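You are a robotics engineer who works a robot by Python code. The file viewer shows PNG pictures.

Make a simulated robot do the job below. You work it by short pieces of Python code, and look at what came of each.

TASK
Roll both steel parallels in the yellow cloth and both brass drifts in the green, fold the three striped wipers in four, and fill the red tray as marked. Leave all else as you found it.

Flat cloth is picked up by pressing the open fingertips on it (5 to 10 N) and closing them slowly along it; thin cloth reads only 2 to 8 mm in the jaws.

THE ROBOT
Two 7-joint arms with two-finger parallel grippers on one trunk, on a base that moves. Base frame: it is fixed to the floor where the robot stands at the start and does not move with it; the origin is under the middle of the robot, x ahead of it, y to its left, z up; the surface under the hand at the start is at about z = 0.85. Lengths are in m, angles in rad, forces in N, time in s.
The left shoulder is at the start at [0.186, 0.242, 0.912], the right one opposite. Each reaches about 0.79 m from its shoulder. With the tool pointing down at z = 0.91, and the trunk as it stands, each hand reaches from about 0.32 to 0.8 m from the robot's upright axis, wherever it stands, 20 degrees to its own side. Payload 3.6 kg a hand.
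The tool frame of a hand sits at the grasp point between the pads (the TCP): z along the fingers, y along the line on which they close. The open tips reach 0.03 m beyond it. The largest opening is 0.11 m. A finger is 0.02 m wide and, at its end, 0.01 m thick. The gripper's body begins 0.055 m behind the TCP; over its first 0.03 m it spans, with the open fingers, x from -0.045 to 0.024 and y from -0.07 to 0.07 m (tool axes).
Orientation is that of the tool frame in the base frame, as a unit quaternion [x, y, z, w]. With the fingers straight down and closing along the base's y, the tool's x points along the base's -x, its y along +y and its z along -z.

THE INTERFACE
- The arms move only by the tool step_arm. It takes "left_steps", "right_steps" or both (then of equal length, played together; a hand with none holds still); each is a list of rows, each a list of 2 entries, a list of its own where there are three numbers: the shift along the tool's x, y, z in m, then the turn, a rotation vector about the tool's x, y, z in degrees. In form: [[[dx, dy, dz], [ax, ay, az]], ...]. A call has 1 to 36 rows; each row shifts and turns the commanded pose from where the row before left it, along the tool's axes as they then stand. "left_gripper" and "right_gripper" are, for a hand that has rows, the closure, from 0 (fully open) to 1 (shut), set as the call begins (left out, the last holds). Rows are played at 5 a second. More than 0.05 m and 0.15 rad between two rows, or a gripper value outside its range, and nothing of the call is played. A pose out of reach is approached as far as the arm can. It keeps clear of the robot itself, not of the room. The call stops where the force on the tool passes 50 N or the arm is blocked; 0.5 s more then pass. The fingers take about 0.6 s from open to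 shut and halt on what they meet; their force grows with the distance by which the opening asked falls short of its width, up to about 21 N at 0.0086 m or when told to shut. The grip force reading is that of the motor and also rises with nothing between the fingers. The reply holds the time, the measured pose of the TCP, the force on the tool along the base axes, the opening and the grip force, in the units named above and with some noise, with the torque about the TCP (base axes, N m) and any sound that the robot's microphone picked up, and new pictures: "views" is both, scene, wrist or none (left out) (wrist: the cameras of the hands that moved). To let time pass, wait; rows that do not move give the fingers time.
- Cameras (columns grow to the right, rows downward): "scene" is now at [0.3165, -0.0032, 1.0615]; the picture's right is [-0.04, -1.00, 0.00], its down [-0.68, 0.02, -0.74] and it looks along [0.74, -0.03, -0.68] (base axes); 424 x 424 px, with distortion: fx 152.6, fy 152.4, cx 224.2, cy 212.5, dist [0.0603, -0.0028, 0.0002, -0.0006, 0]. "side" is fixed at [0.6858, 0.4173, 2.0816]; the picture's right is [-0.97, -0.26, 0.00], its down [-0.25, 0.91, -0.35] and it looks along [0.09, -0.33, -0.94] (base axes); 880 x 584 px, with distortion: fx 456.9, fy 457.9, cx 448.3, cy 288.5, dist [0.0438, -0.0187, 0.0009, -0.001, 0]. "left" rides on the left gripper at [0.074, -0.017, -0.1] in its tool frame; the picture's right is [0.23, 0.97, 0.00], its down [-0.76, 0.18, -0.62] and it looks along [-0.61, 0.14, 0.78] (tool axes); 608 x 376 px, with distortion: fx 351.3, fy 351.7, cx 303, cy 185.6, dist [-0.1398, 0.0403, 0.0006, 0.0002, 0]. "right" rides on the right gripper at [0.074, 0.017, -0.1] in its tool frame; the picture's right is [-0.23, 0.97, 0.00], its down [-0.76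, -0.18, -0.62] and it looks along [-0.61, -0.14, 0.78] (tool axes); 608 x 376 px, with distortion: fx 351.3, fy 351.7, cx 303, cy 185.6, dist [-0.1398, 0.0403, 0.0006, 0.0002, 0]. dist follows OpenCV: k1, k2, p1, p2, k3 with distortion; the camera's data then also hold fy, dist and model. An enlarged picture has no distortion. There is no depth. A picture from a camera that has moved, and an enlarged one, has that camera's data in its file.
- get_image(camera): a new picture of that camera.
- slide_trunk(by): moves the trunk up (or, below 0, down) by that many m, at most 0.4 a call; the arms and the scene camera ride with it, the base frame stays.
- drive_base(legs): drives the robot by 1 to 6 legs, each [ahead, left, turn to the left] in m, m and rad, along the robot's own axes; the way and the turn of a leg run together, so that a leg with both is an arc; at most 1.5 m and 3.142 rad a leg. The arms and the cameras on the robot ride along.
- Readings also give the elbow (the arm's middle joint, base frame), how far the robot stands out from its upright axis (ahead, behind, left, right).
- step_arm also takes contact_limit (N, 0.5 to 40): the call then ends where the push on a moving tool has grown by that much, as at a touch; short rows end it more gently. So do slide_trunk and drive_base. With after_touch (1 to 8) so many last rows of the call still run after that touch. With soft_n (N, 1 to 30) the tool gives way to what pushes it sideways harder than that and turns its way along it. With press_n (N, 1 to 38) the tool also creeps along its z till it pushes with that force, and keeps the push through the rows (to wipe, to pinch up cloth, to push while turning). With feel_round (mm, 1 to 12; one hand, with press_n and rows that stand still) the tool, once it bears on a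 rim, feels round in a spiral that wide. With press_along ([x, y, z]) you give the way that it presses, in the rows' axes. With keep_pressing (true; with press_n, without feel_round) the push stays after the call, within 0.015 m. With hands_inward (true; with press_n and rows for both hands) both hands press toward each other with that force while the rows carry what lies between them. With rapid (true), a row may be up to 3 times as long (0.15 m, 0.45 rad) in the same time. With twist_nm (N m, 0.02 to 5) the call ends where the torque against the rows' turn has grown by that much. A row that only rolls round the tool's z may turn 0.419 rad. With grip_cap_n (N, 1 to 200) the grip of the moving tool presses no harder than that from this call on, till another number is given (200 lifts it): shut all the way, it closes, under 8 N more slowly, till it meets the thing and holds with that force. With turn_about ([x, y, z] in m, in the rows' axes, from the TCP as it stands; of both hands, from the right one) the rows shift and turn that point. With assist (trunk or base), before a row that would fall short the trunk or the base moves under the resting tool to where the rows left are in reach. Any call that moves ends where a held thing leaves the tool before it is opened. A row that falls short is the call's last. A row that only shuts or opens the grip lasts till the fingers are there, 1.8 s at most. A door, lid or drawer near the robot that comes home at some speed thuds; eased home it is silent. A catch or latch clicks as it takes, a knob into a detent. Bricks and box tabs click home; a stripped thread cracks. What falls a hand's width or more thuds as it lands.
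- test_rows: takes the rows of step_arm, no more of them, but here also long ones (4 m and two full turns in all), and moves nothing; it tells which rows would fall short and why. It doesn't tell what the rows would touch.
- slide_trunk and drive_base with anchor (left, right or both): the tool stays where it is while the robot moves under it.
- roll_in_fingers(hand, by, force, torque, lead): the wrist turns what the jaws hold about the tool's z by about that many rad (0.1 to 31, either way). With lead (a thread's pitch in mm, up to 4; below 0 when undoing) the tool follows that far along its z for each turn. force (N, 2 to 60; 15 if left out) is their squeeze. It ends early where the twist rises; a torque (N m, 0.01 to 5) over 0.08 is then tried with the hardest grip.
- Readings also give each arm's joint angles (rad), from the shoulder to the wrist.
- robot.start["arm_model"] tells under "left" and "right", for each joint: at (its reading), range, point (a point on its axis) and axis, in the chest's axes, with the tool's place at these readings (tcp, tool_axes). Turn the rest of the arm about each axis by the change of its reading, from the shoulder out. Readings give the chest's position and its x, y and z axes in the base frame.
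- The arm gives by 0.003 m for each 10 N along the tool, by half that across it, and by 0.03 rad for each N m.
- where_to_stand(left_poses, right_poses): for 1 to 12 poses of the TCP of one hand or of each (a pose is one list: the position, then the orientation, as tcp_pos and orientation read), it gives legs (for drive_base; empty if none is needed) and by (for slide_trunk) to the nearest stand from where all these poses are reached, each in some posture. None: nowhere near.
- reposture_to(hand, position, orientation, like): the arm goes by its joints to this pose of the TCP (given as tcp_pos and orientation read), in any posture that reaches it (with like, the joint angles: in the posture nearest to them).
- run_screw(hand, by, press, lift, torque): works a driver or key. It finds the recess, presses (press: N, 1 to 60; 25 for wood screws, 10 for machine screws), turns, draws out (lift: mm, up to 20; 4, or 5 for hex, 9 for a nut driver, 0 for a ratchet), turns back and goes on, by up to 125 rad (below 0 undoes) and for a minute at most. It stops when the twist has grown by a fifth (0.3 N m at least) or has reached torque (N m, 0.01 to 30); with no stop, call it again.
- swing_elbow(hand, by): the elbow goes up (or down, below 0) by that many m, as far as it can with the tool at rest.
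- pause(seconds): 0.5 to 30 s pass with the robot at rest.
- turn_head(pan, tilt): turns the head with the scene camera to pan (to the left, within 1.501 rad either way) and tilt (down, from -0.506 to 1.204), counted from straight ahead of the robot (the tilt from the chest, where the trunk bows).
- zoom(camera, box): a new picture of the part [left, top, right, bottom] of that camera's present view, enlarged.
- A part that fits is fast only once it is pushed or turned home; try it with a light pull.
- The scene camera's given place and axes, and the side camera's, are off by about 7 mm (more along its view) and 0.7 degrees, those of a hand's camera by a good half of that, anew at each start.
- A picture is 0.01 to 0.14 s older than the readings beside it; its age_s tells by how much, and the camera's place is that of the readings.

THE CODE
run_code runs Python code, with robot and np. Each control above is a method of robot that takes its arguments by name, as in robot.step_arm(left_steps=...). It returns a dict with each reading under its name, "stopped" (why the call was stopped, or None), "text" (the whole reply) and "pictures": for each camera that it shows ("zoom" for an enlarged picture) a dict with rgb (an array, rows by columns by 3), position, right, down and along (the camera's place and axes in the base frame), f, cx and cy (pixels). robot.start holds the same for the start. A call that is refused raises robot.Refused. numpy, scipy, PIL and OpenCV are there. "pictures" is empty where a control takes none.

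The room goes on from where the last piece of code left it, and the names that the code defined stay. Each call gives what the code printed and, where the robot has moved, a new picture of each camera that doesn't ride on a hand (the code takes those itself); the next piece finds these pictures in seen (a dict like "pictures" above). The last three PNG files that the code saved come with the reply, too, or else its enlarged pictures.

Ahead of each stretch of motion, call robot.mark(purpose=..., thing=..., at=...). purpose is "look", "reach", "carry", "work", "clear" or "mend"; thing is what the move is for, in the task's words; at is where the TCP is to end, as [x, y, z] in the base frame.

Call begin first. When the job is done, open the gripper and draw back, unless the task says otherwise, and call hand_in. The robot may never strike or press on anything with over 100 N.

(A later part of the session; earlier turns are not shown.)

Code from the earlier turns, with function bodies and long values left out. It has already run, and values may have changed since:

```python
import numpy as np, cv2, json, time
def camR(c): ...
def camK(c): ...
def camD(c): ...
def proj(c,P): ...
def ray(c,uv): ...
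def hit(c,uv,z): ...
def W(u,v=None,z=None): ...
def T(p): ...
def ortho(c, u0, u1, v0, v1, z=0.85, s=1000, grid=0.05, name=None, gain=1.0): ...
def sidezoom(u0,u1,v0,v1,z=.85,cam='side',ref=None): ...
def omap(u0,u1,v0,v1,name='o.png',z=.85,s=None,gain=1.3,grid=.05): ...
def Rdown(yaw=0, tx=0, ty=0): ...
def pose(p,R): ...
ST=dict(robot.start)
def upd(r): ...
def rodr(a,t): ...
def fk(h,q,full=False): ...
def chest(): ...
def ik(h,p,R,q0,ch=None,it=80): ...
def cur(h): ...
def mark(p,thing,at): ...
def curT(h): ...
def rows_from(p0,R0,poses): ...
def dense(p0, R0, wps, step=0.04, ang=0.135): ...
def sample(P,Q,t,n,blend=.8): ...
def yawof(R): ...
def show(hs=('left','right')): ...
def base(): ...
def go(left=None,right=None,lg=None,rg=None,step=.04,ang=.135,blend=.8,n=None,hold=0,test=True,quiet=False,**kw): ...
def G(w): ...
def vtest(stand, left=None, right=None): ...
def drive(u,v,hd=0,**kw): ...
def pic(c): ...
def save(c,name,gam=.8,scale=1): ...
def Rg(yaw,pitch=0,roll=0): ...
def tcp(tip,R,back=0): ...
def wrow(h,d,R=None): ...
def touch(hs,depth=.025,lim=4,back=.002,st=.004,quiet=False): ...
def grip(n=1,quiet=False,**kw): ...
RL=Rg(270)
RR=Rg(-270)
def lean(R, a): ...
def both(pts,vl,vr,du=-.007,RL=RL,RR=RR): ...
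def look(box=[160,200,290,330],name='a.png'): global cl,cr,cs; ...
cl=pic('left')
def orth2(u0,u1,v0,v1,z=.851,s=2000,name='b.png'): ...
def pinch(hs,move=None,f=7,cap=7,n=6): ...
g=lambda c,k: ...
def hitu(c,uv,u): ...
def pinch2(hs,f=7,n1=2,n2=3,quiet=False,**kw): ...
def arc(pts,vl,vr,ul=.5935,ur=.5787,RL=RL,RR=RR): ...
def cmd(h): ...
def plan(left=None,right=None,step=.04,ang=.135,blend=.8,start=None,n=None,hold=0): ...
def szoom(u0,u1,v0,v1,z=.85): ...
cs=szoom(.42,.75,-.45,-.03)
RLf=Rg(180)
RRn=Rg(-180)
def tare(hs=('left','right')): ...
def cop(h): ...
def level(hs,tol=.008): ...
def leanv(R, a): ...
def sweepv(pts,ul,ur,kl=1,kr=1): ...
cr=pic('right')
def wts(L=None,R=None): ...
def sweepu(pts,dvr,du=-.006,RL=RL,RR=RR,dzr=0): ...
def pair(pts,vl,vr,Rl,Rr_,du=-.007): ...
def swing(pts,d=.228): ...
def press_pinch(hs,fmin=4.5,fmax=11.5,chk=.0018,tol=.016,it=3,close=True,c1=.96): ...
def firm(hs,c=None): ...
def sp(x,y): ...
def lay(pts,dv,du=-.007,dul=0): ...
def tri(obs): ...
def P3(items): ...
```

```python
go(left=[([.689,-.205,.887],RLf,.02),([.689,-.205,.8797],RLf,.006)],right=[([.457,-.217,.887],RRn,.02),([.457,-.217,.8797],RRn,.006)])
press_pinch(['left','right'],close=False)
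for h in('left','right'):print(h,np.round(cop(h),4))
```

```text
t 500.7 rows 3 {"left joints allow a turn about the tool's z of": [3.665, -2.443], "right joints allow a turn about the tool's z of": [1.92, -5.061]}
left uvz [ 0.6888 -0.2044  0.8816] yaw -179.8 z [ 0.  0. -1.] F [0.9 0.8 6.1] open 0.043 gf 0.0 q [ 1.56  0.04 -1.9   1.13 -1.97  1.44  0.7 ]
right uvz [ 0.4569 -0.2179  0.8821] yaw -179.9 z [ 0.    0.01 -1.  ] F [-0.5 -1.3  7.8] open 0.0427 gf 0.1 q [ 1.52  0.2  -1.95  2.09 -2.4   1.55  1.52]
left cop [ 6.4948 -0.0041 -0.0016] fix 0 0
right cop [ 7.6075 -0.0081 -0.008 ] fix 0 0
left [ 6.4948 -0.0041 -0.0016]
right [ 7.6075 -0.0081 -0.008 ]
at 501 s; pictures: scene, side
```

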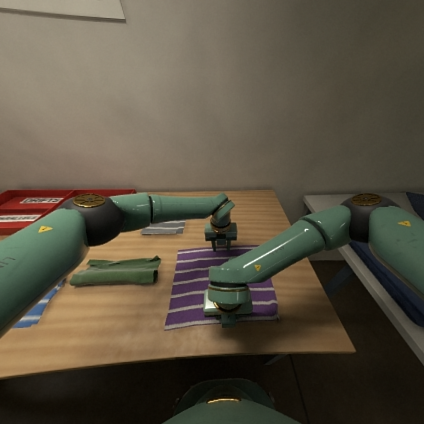

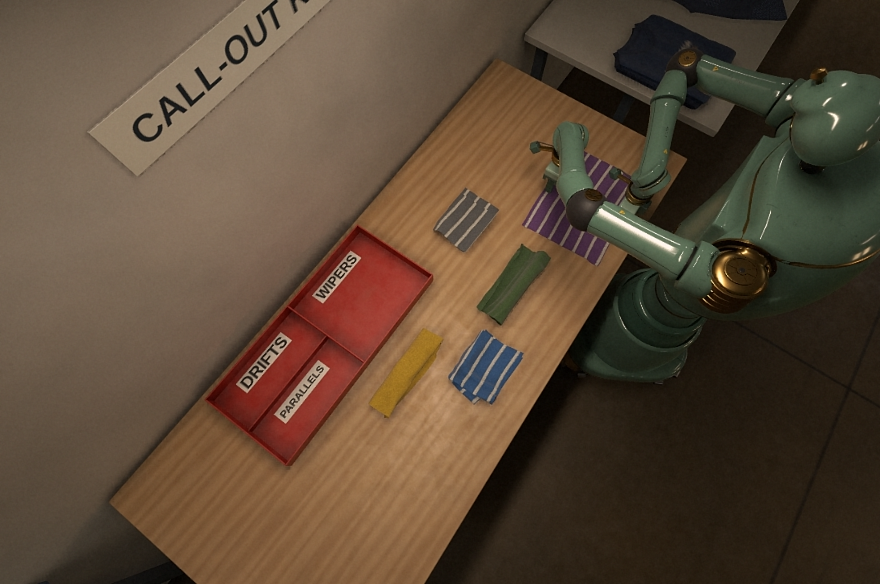

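```python
grip(1,left=1,right=1);print(ST['t']);look([110,190,350,424])
```

```text
left uvz [ 0.6886 -0.2044  0.8815] yaw 179.9 z [ 0.01  0.   -1.  ] F [0.4 1.2 5.7] open 0.0053 gf 2.9 q [ 1.56  0.04 -1.9   1.14 -1.97  1.44  0.7 ]
right uvz [ 0.4573 -0.2179  0.8821] yaw -179.9 z [ 0.    0.01 -1.  ] F [-0.4 -1.2  7.1] open 0.0053 gf 4.5 q [ 1.52  0.21 -1.95  2.09 -2.39  1.55  1.51]
505.9
at 506 s; pictures: scene, side, a.png
```

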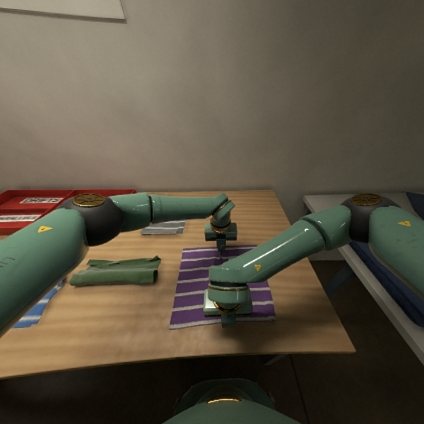

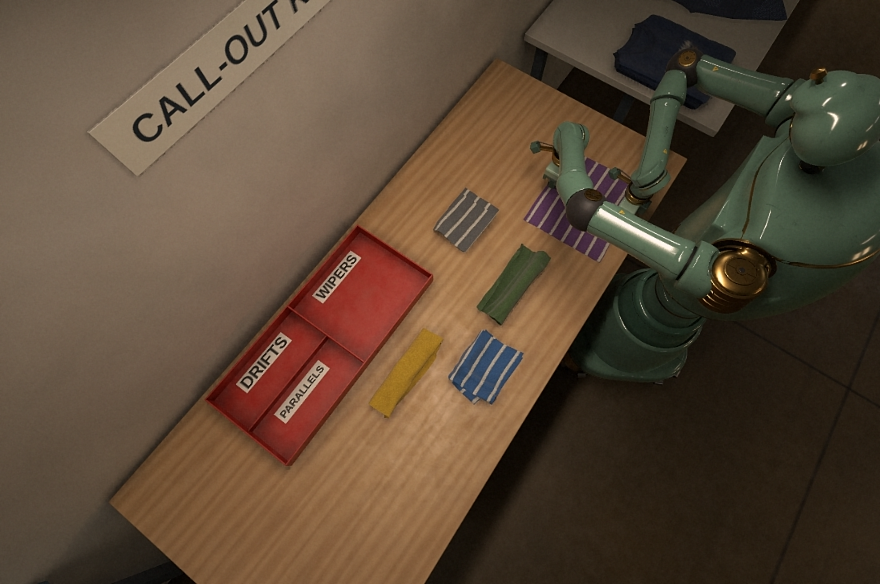

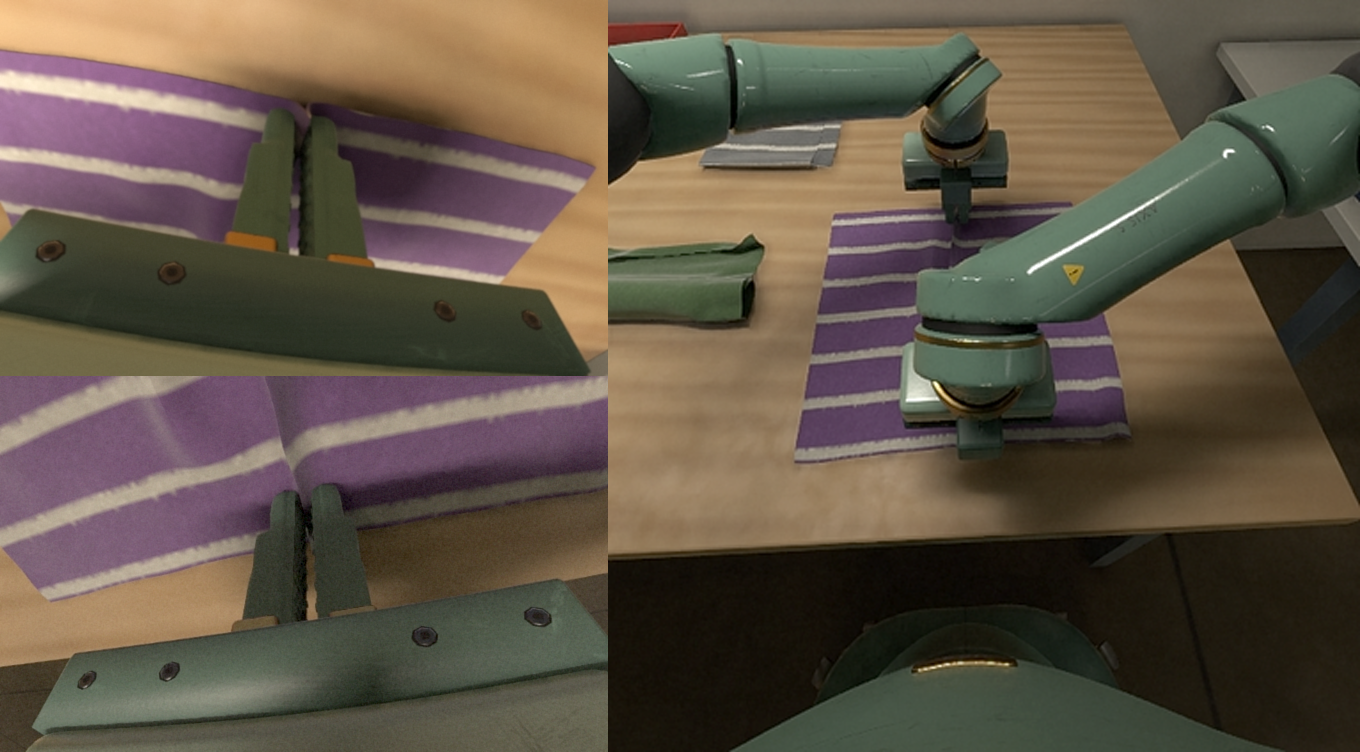

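```python
print(T(hit(cs,[sp(834,213),sp(1072,203),sp(795,462),sp(1130,437),sp(956,222)],.851)).round(4))
mark('work','purple striped wiper',[.689,-.228,1.055])
go(left=[([.689,-.205,.90],RLf,.015),([.689,-.215,1.0],RLf,.035),([.689,-.228,1.055],RLf,.03)],right=[([.457,-.217,.90],RRn,.015),([.457,-.222,1.0],RRn,.035),([.457,-.230,1.055],RRn,.03)],hold=1)
look([110,150,350,390])
```

```text
[[ 0.6912 -0.0536  0.851 ]
 [ 0.6967 -0.3563  0.851 ]
 [ 0.4332 -0.062   0.851 ]
 [ 0.4423 -0.3605  0.851 ]
 [ 0.6731 -0.2071  0.851 ]]
t 507.9 rows 8 {"left joints allow a turn about the tool's z of": [3.491, -2.443], "right joints allow a turn about the tool's z of": [2.094, -4.363]}
left uvz [ 0.6904 -0.2274  1.0546] yaw -179.8 z [-0.01 -0.   -1.  ] F [ 0.5 -0.4 -0.6] open 0.0024 gf 20.6 q [ 1.88  0.03 -1.8   1.19 -1.83  1.72  0.59]
right uvz [ 0.4572 -0.2289  1.0547] yaw 179.9 z [-0. -0. -1.] F [-0.3 -0.2 -0.1] open 0.0025 gf 21.4 q [ 1.84  0.28 -1.61  2.24 -2.01  1.8   1.4 ]
at 508 s; pictures: scene, side, a.png
```

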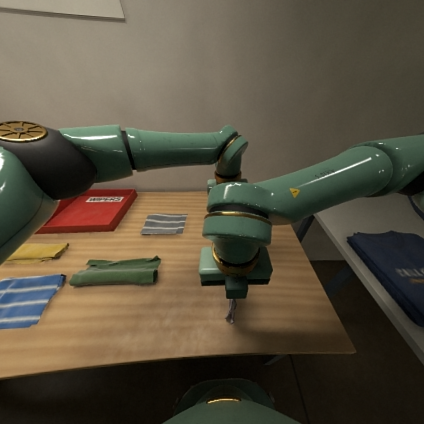

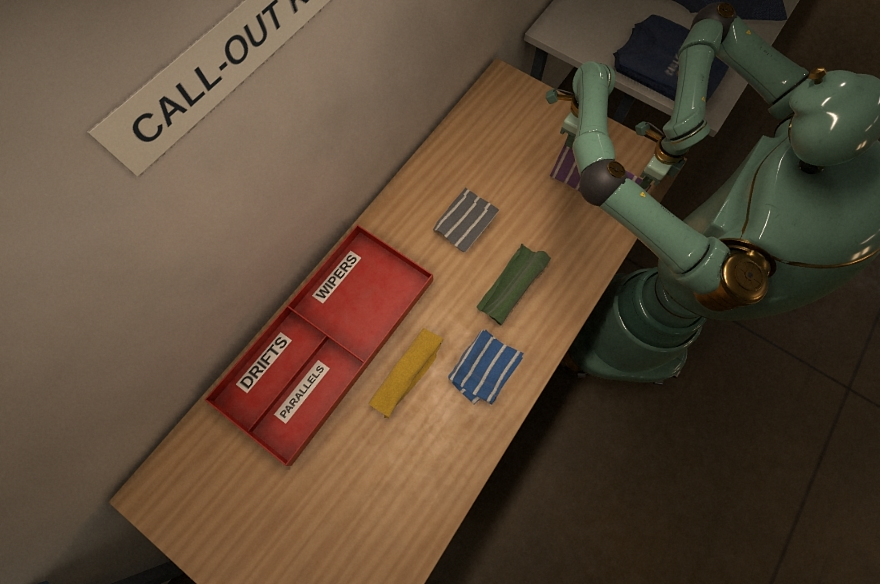

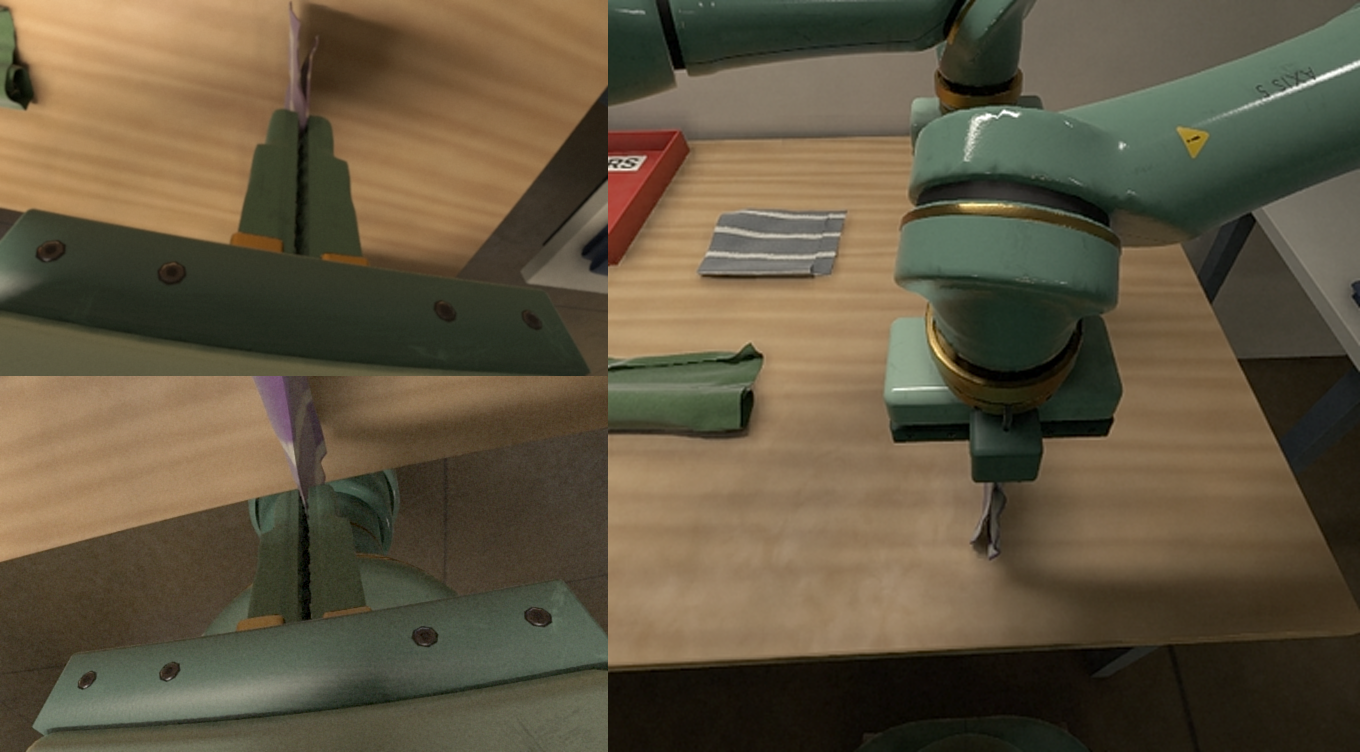

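```python
mark('work','purple striped wiper',[.689,-.075,.887])
go(**sweepv([(-.229,1.010,0,.03),(-.112,.885,-24,.03),(-.090,.861,-30,.015)],.689,.457,kr=.42))
look([110,190,350,424])
```

```text
t 510.4 rows 9 {"left joints allow a turn about the tool's z of": [3.316, -2.618], "right joints allow a turn about the tool's z of": [2.094, -4.363]}
left uvz [ 0.6888 -0.0749  0.8873] yaw -179.7 z [ 0.   -0.49 -0.87] F [ 0.2 -0.2  0.3] open 0.0024 gf 20.8 q [ 1.36  0.66 -1.62  1.45 -1.68  1.11  0.35]
right uvz [ 0.4565 -0.0831  0.8903] yaw -179.8 z [-0.   -0.21 -0.98] F [-0.3 -0.5  0.1] open 0.0025 gf 21.7 q [ 1.55 -0.37 -1.95  1.47 -2.13  1.74  1.33]
at 510 s; pictures: scene, side, a.png
```

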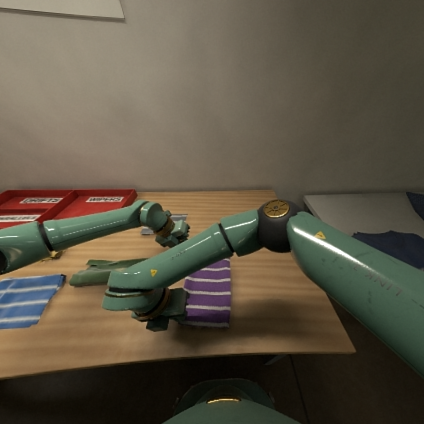

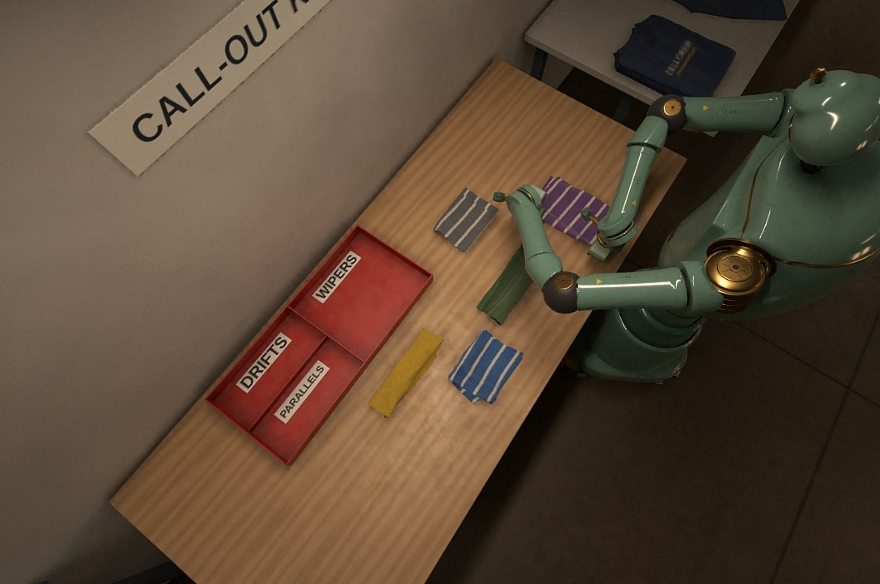

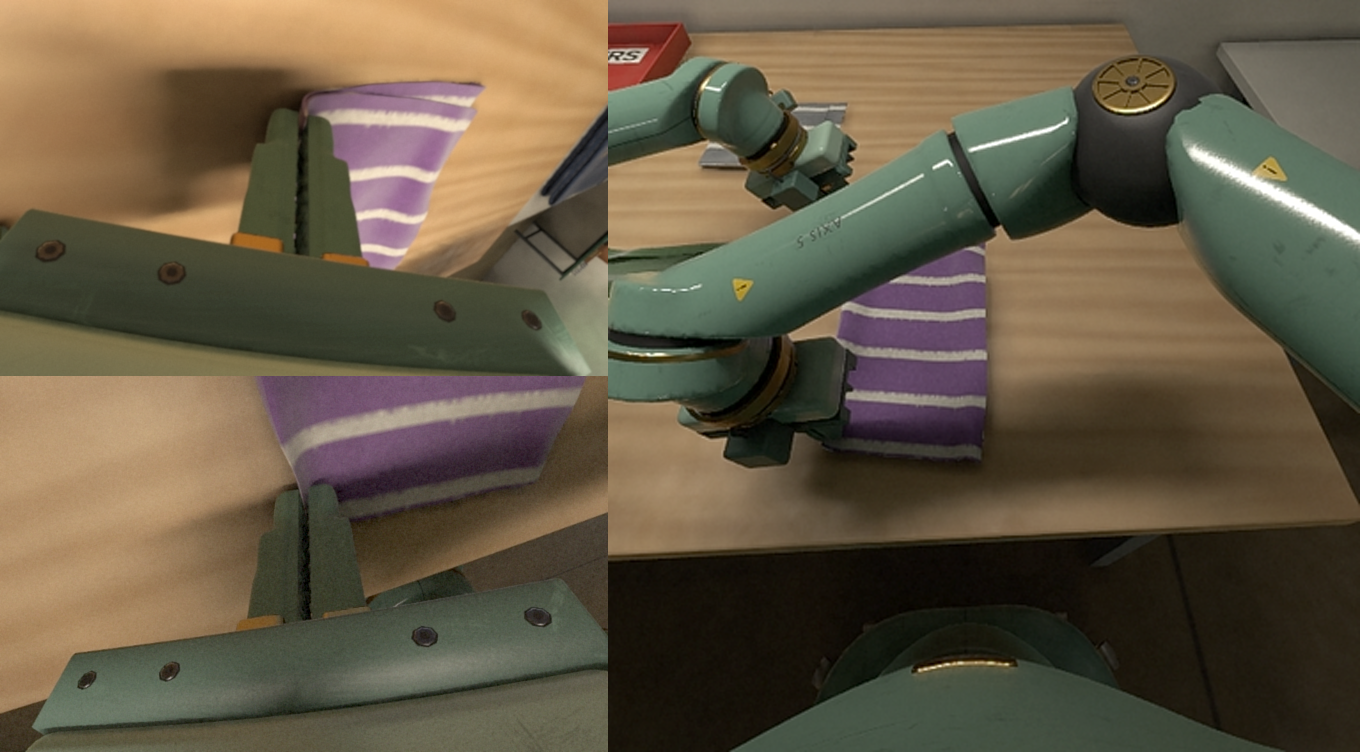

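```python
mark('clear','purple striped wiper',[.689,-.05,.93])
pL,R1=curT('left');pR,R2=curT('right')
grip(1,left=G(.014),right=G(.014),quiet=True)
go(left=[(pL-T(R1[:,2])*.035+[0,.008,0],R1,.02)],right=[(pR-T(R2[:,2])*.035+[0,.012,0],R2,.02)],quiet=True)
mark('reach','purple striped wiper',[.575,-.075,.94])
go(left=[([.665,-.05,.965],Rg(205)),([.58,-.075,.945],RL)],
   right=[([.475,-.17,.965],Rg(-205)),([.568,-.245,.945],leanv(RR,7))],lg=G(.042),rg=G(.042))
tare();look([110,190,350,424])
ortho(cl,.42,.73,-.27,-.03,z=.852,s=2500,grid=.01,name='o.png',gain=1.0);
ortho(cr,.42,.73,-.30,-.06,z=.852,s=2500,grid=.01,name='p.png',gain=1.5);
```

```text
t 515.4 rows 14 {"left joints allow a turn about the tool's z of": [5.585, -1.047], "right joints allow a turn about the tool's z of": [0.873, -5.76]}
left uvz [ 0.5798 -0.0759  0.945 ] yaw -89.7 z [ 0.01 -0.01 -1.  ] F [ 0.5 -0.4 -0.3] open 0.0424 gf 0.2 q [ 1.56  0.64 -1.7   2.   -2.28  1.7   2.44]
right uvz [ 0.5669 -0.2456  0.9452] yaw 89.8 z [ 0.    0.12 -0.99] F [-0.4  0.1  0.4] open 0.0425 gf 0.0 q [ 1.4   0.44 -1.53  1.94 -2.39  1.77  2.52]
at 515 s; pictures: scene, side, a.png, o.png, p.png
```

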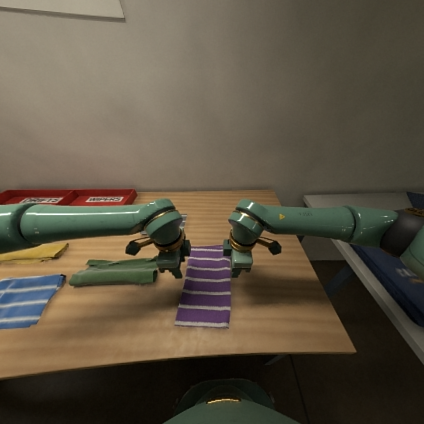

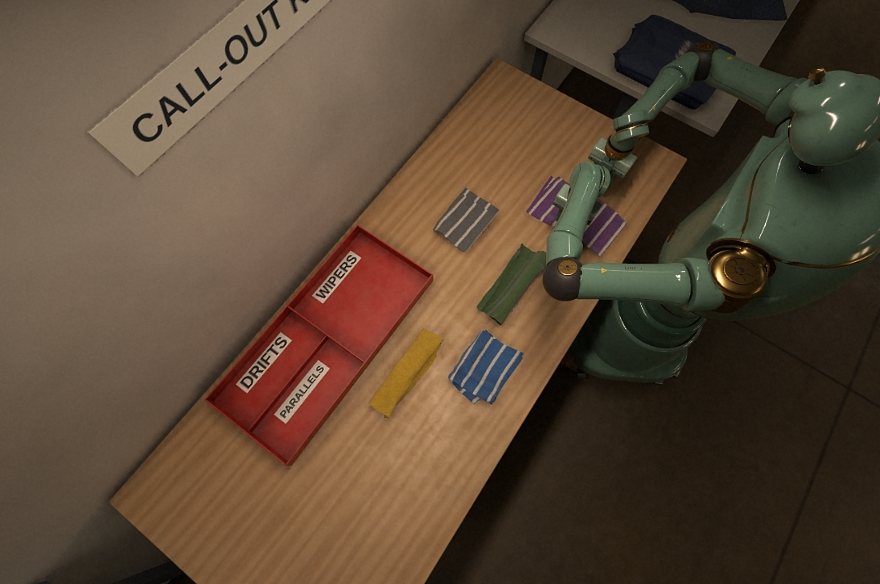

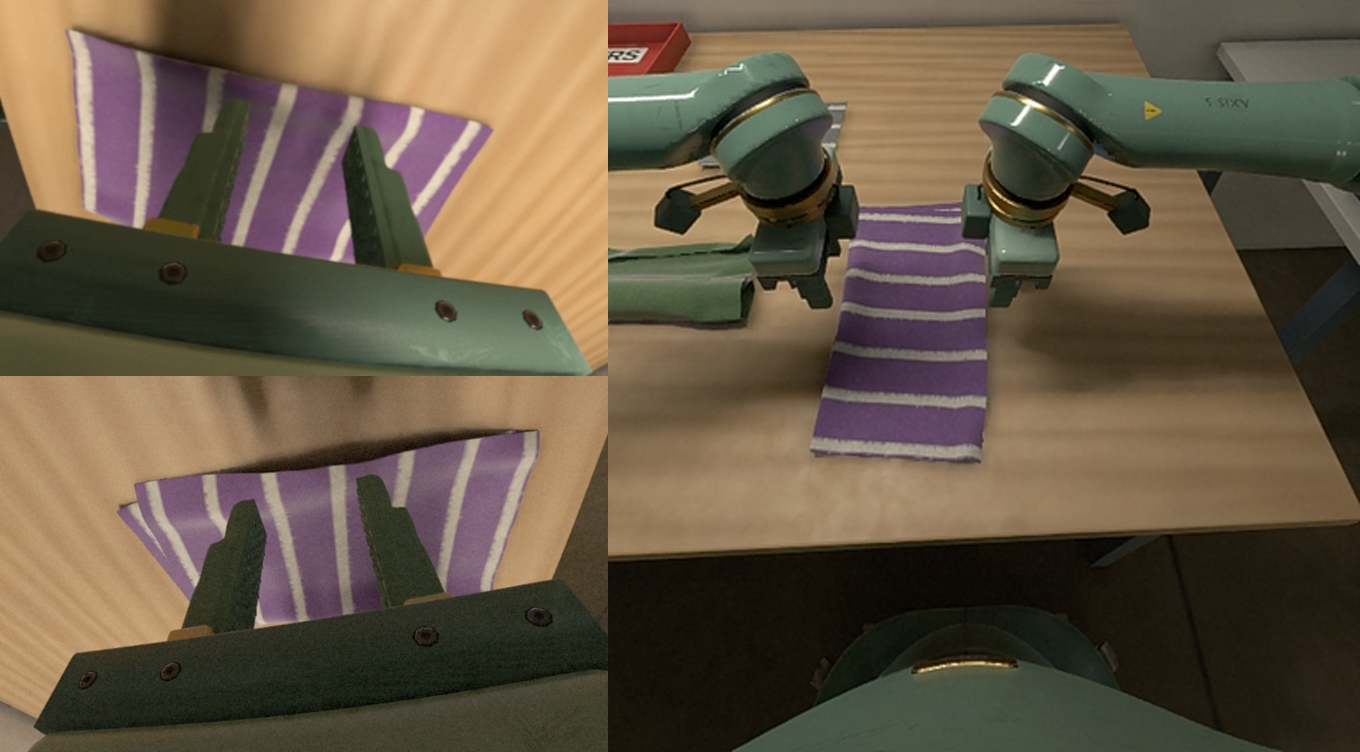

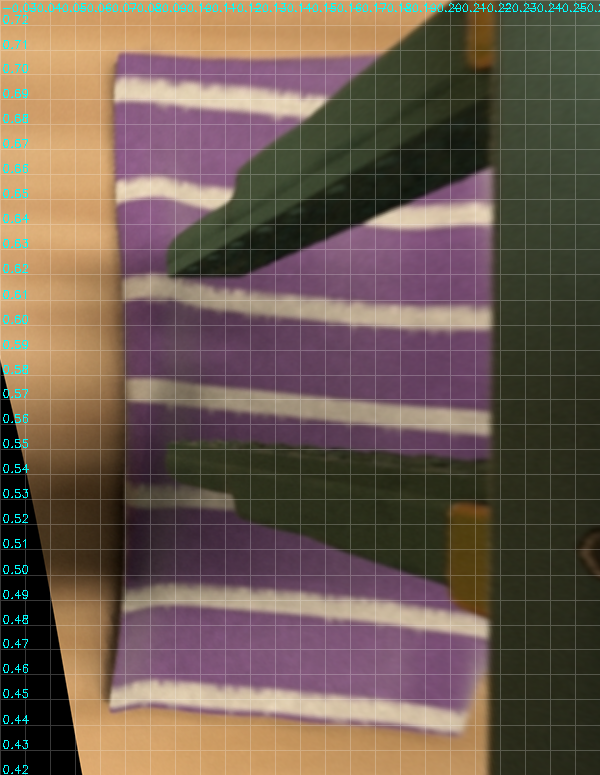

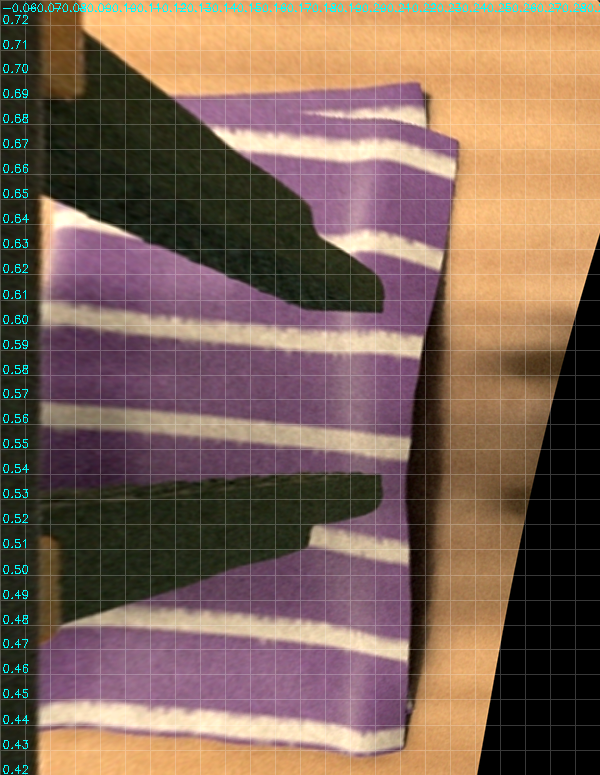

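```python
z1=robot.zoom(camera='right',box=[100,30,560,200])['pictures']['zoom'];save(z1,'b.png',.6,2)
z2=szoom(.42,.72,-.27,-.15);save(z2,'c.png',.7,2)
z3=sidezoom(.42,.74,-.28,-.04);save(z3,'d.png',.7,1.3)
print(z1['rgb'].shape,z2['rgb'].shape,z3['rgb'].shape)
```

```text
(378, 608, 3) (424, 424, 3) (580, 880, 3)
at 515 s; pictures: b.png, c.png, d.png
```

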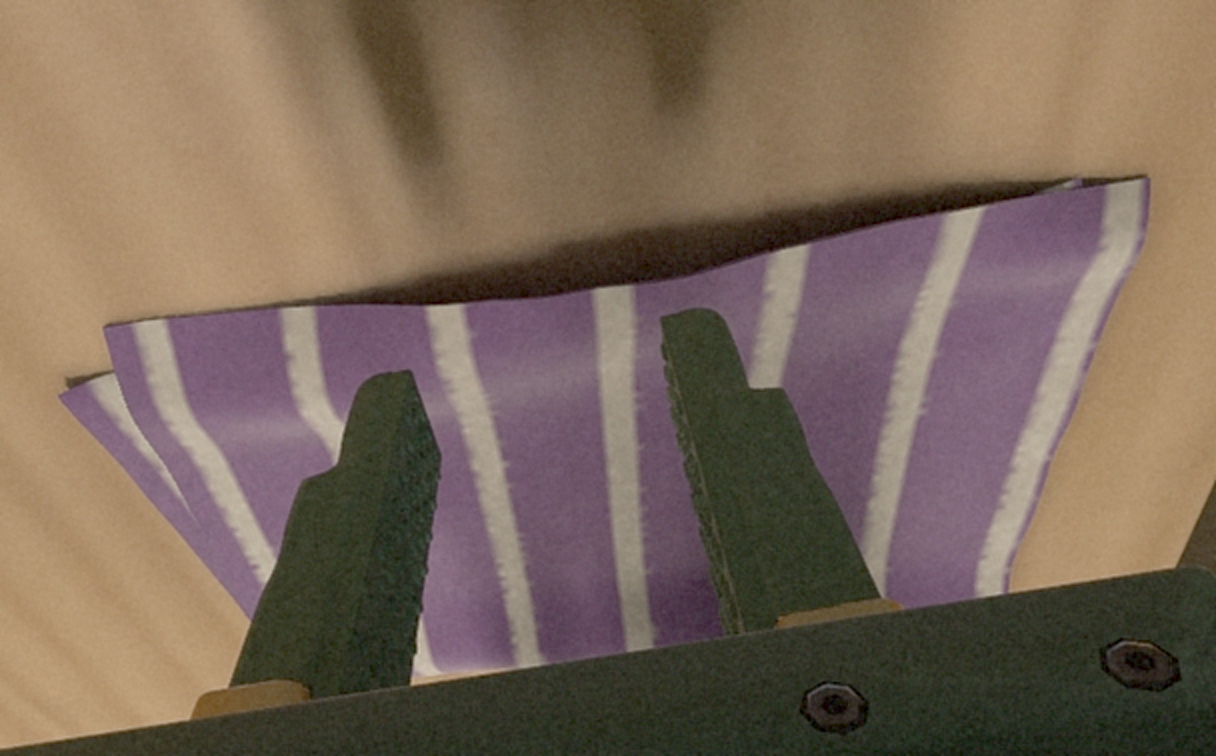

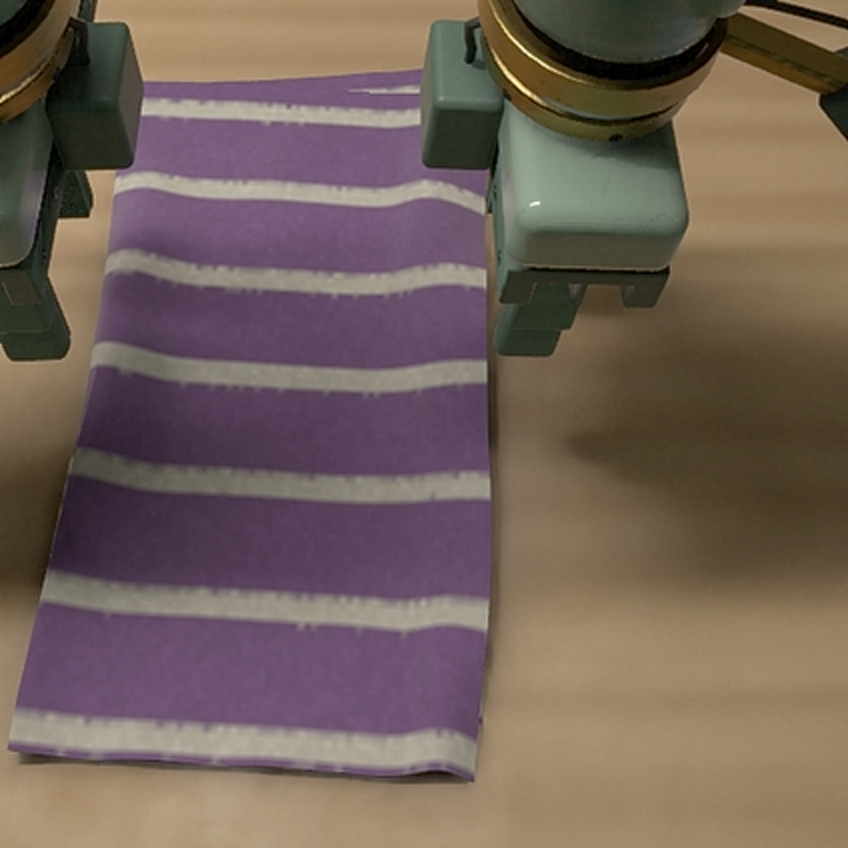

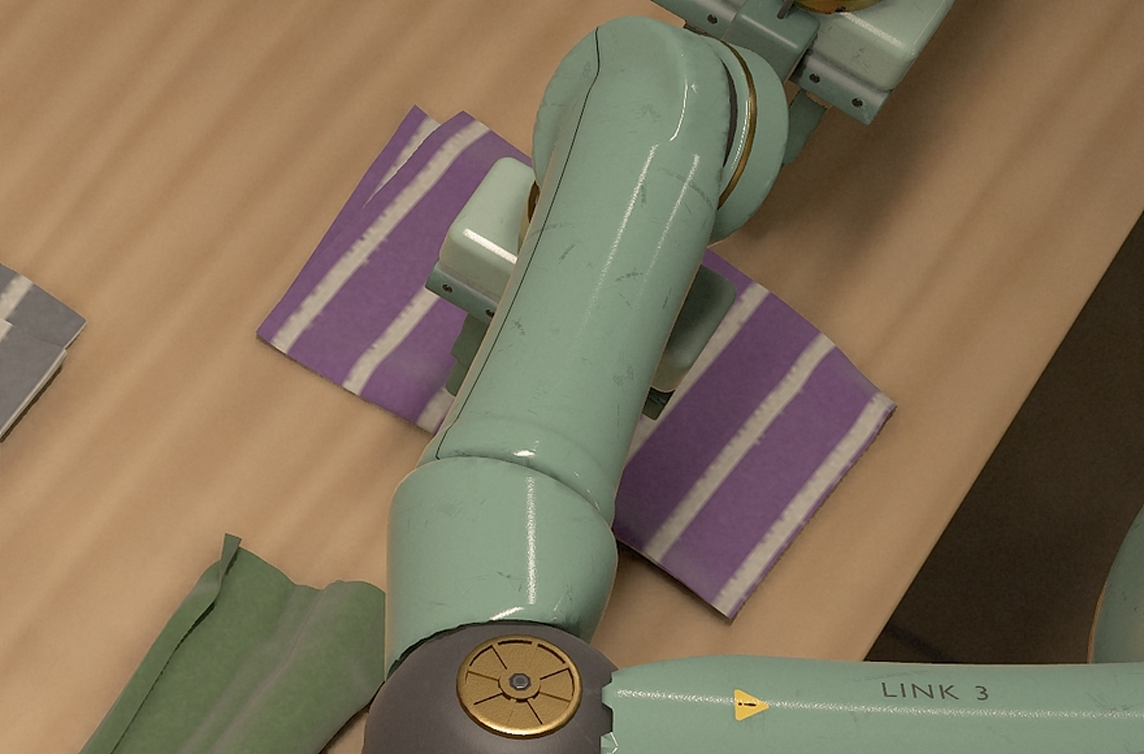

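```python
def stack(cam,box,n=6):
    ims=[robot.zoom(camera=cam,box=box)['pictures']['zoom'] for i in range(n)]
    c=dict(ims[0]);c['rgb']=np.mean([i['rgb'].astype(float) for i in ims],0);return c
z1=stack('right',[100,60,240,160]);save(z1,'b.png',.5,2)
z2=stack('right',[420,30,560,120]);save(z2,'c.png',.5,2)
c0=robot.get_image(camera='scene')['pictures']['scene'];print(proj(c0,W(np.array([[.435,-.225,.855]]))))
z3=stack('scene',[200,295,245,340]);save(z3,'d.png',.6,2)
```

```text
[[228.7947 325.0423]]
at 515 s; pictures: b.png, c.png, d.png
```

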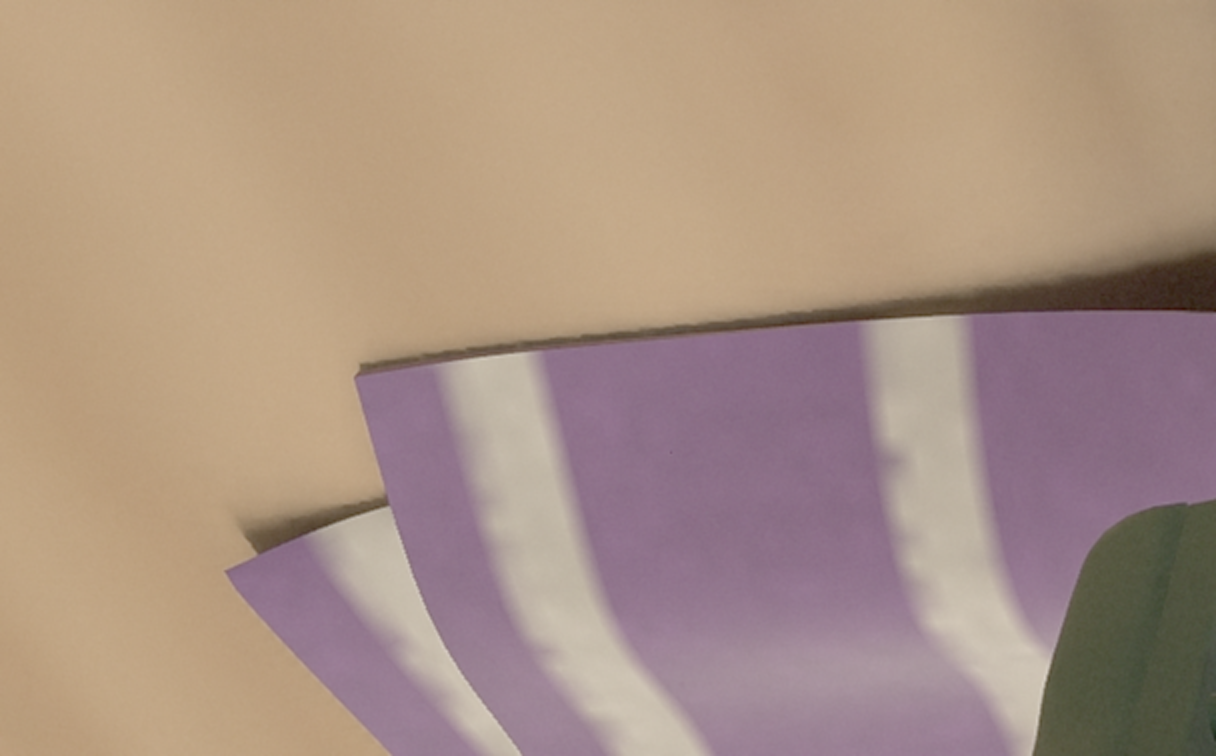

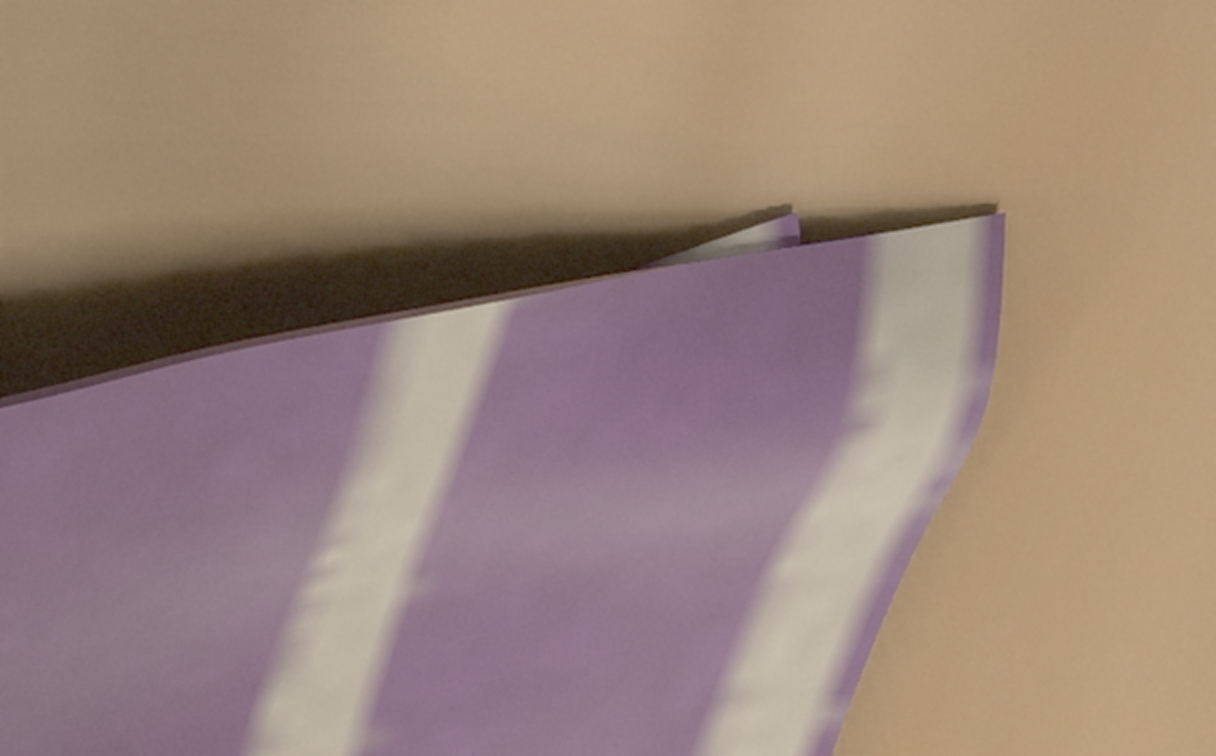

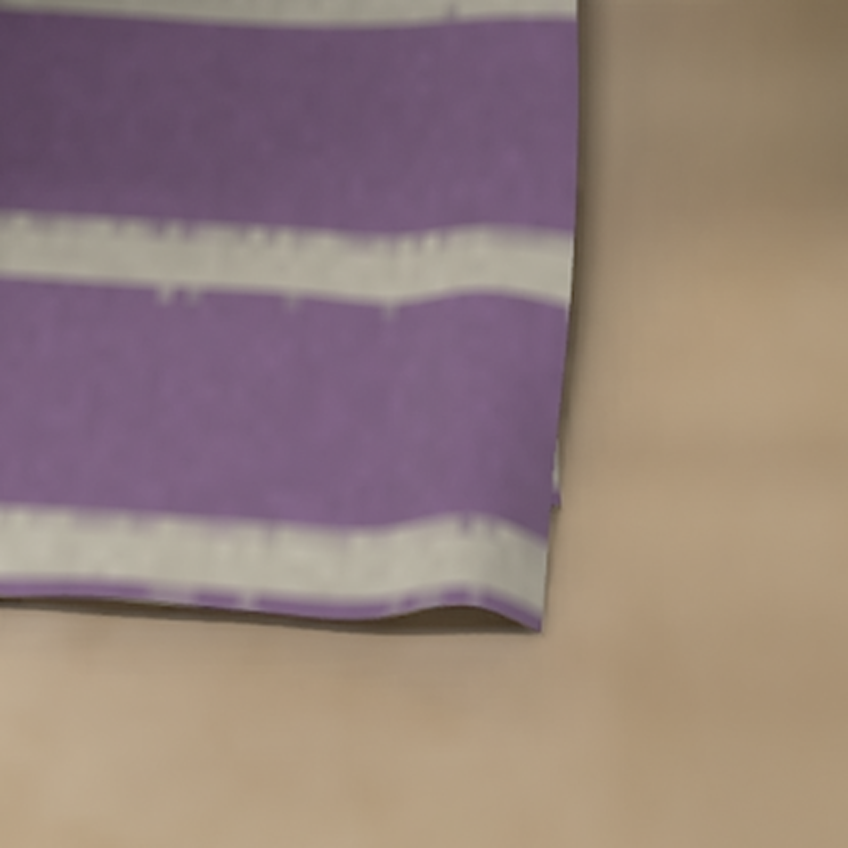

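```python
RR7=leanv(RR,7)
mark('reach','purple striped wiper',[.579,-.088,.882])
go(left=[([.579,-.088,.895],RL,.03),([.579,-.088,.8825],RL,.008)],right=[([.566,-.243,.92],RR7,.03)])
print(np.round(cop('left'),4));look([110,190,350,424])
```

```text
t 516.6 rows 4 {"left joints allow a turn about the tool's z of": [5.76, -0.873], "right joints allow a turn about the tool's z of": [0.698, -5.934]}
left uvz [ 0.5793 -0.0879  0.882 ] yaw -89.8 z [-0.  0. -1.] F [ 0.7 -0.1  0.8] open 0.0425 gf 0.0 q [ 1.43  0.56 -1.75  1.9  -2.37  1.62  2.47]
right uvz [ 0.5661 -0.2418  0.9197] yaw 89.8 z [ 0.    0.12 -0.99] F [-0.5 -0.1  0.6] open 0.0425 gf 0.1 q [ 1.35  0.43 -1.55  1.91 -2.42  1.72  2.53]
[ 1.1     0.0206 -0.0276]
at 517 s; pictures: scene, side, a.png
```

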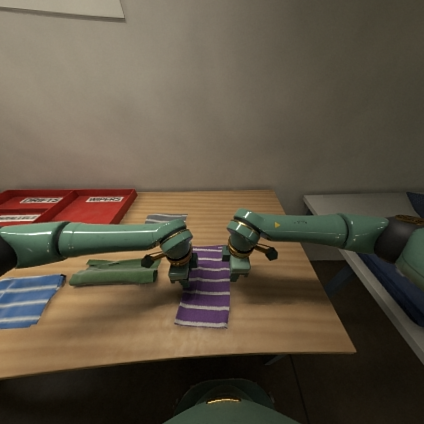

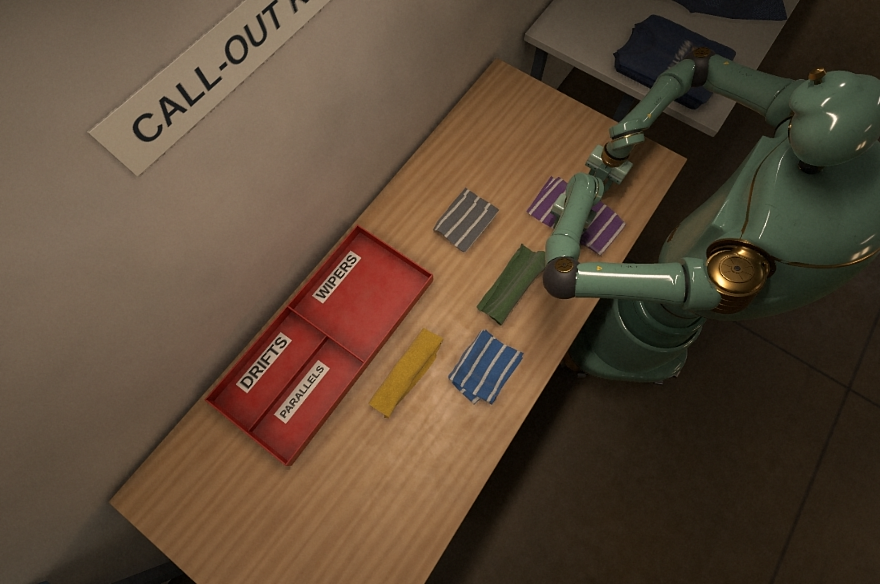

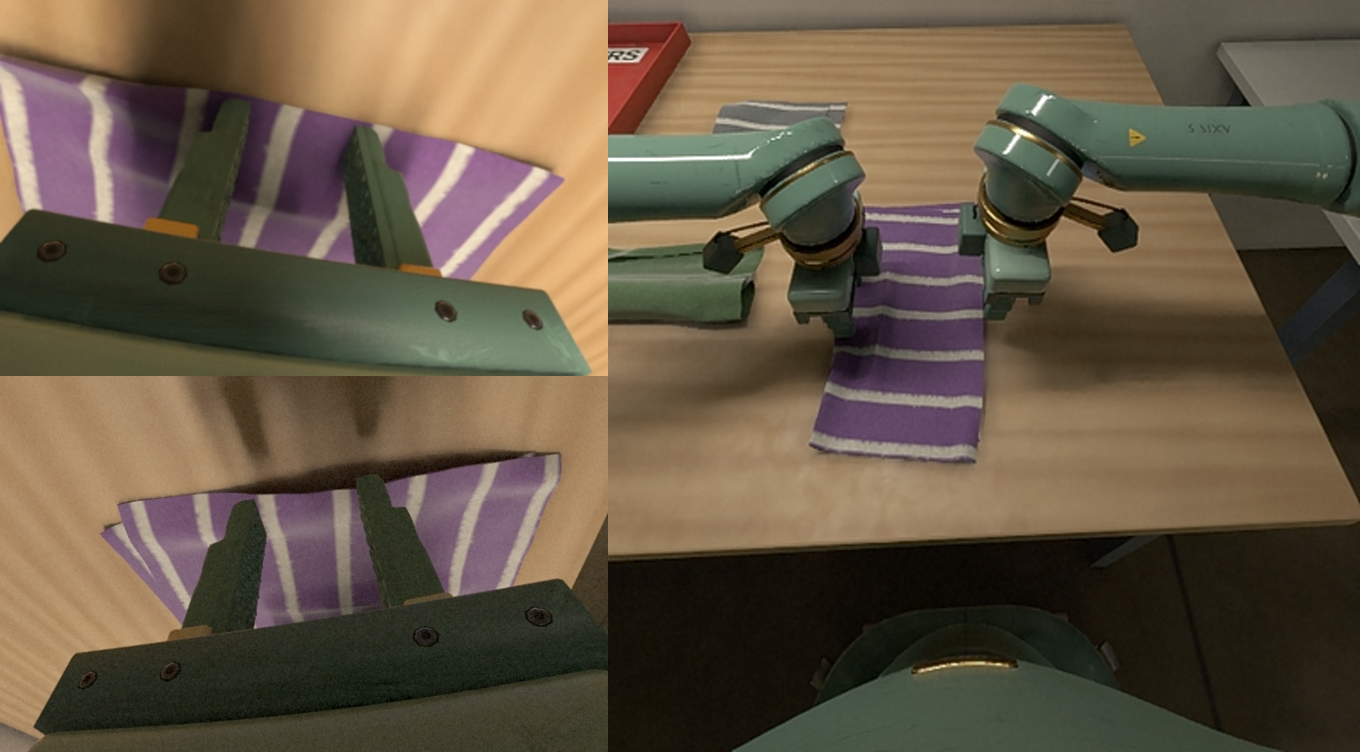

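```python
mark('work','purple striped wiper',[.579,-.058,.881])
go(left=[([.579,-.087,.8803],RL,.004),([.579,-.058,.8803],RL,.008)],right=[([.566,-.222,.915],RR7,.006)])
print(np.round(cop('left'),4));look([110,190,350,424])
ortho(cr,.42,.73,-.28,-.04,z=.852,s=2500,grid=.01,name='p.png',gain=1.5);
```

```text
t 518.1 rows 5 {"left joints allow a turn about the tool's z of": [5.76, -0.873], "right joints allow a turn about the tool's z of": [0.698, -5.934]}
left uvz [ 0.5789 -0.0588  0.8816] yaw -90.3 z [ 0. -0. -1.] F [ 0.2 -1.3  3.5] open 0.0424 gf 0.1 q [ 1.43  0.66 -1.75  1.94 -2.37  1.59  2.43]
right uvz [ 0.567  -0.2227  0.9155] yaw 89.9 z [-0.01  0.12 -0.99] F [-0.4 -0.1  0.6] open 0.0425 gf 0.0 q [ 1.34  0.36 -1.56  1.85 -2.43  1.73  2.53]
[ 3.7987  0.0126 -0.0054]
at 518 s; pictures: scene, side, a.png, p.png
```

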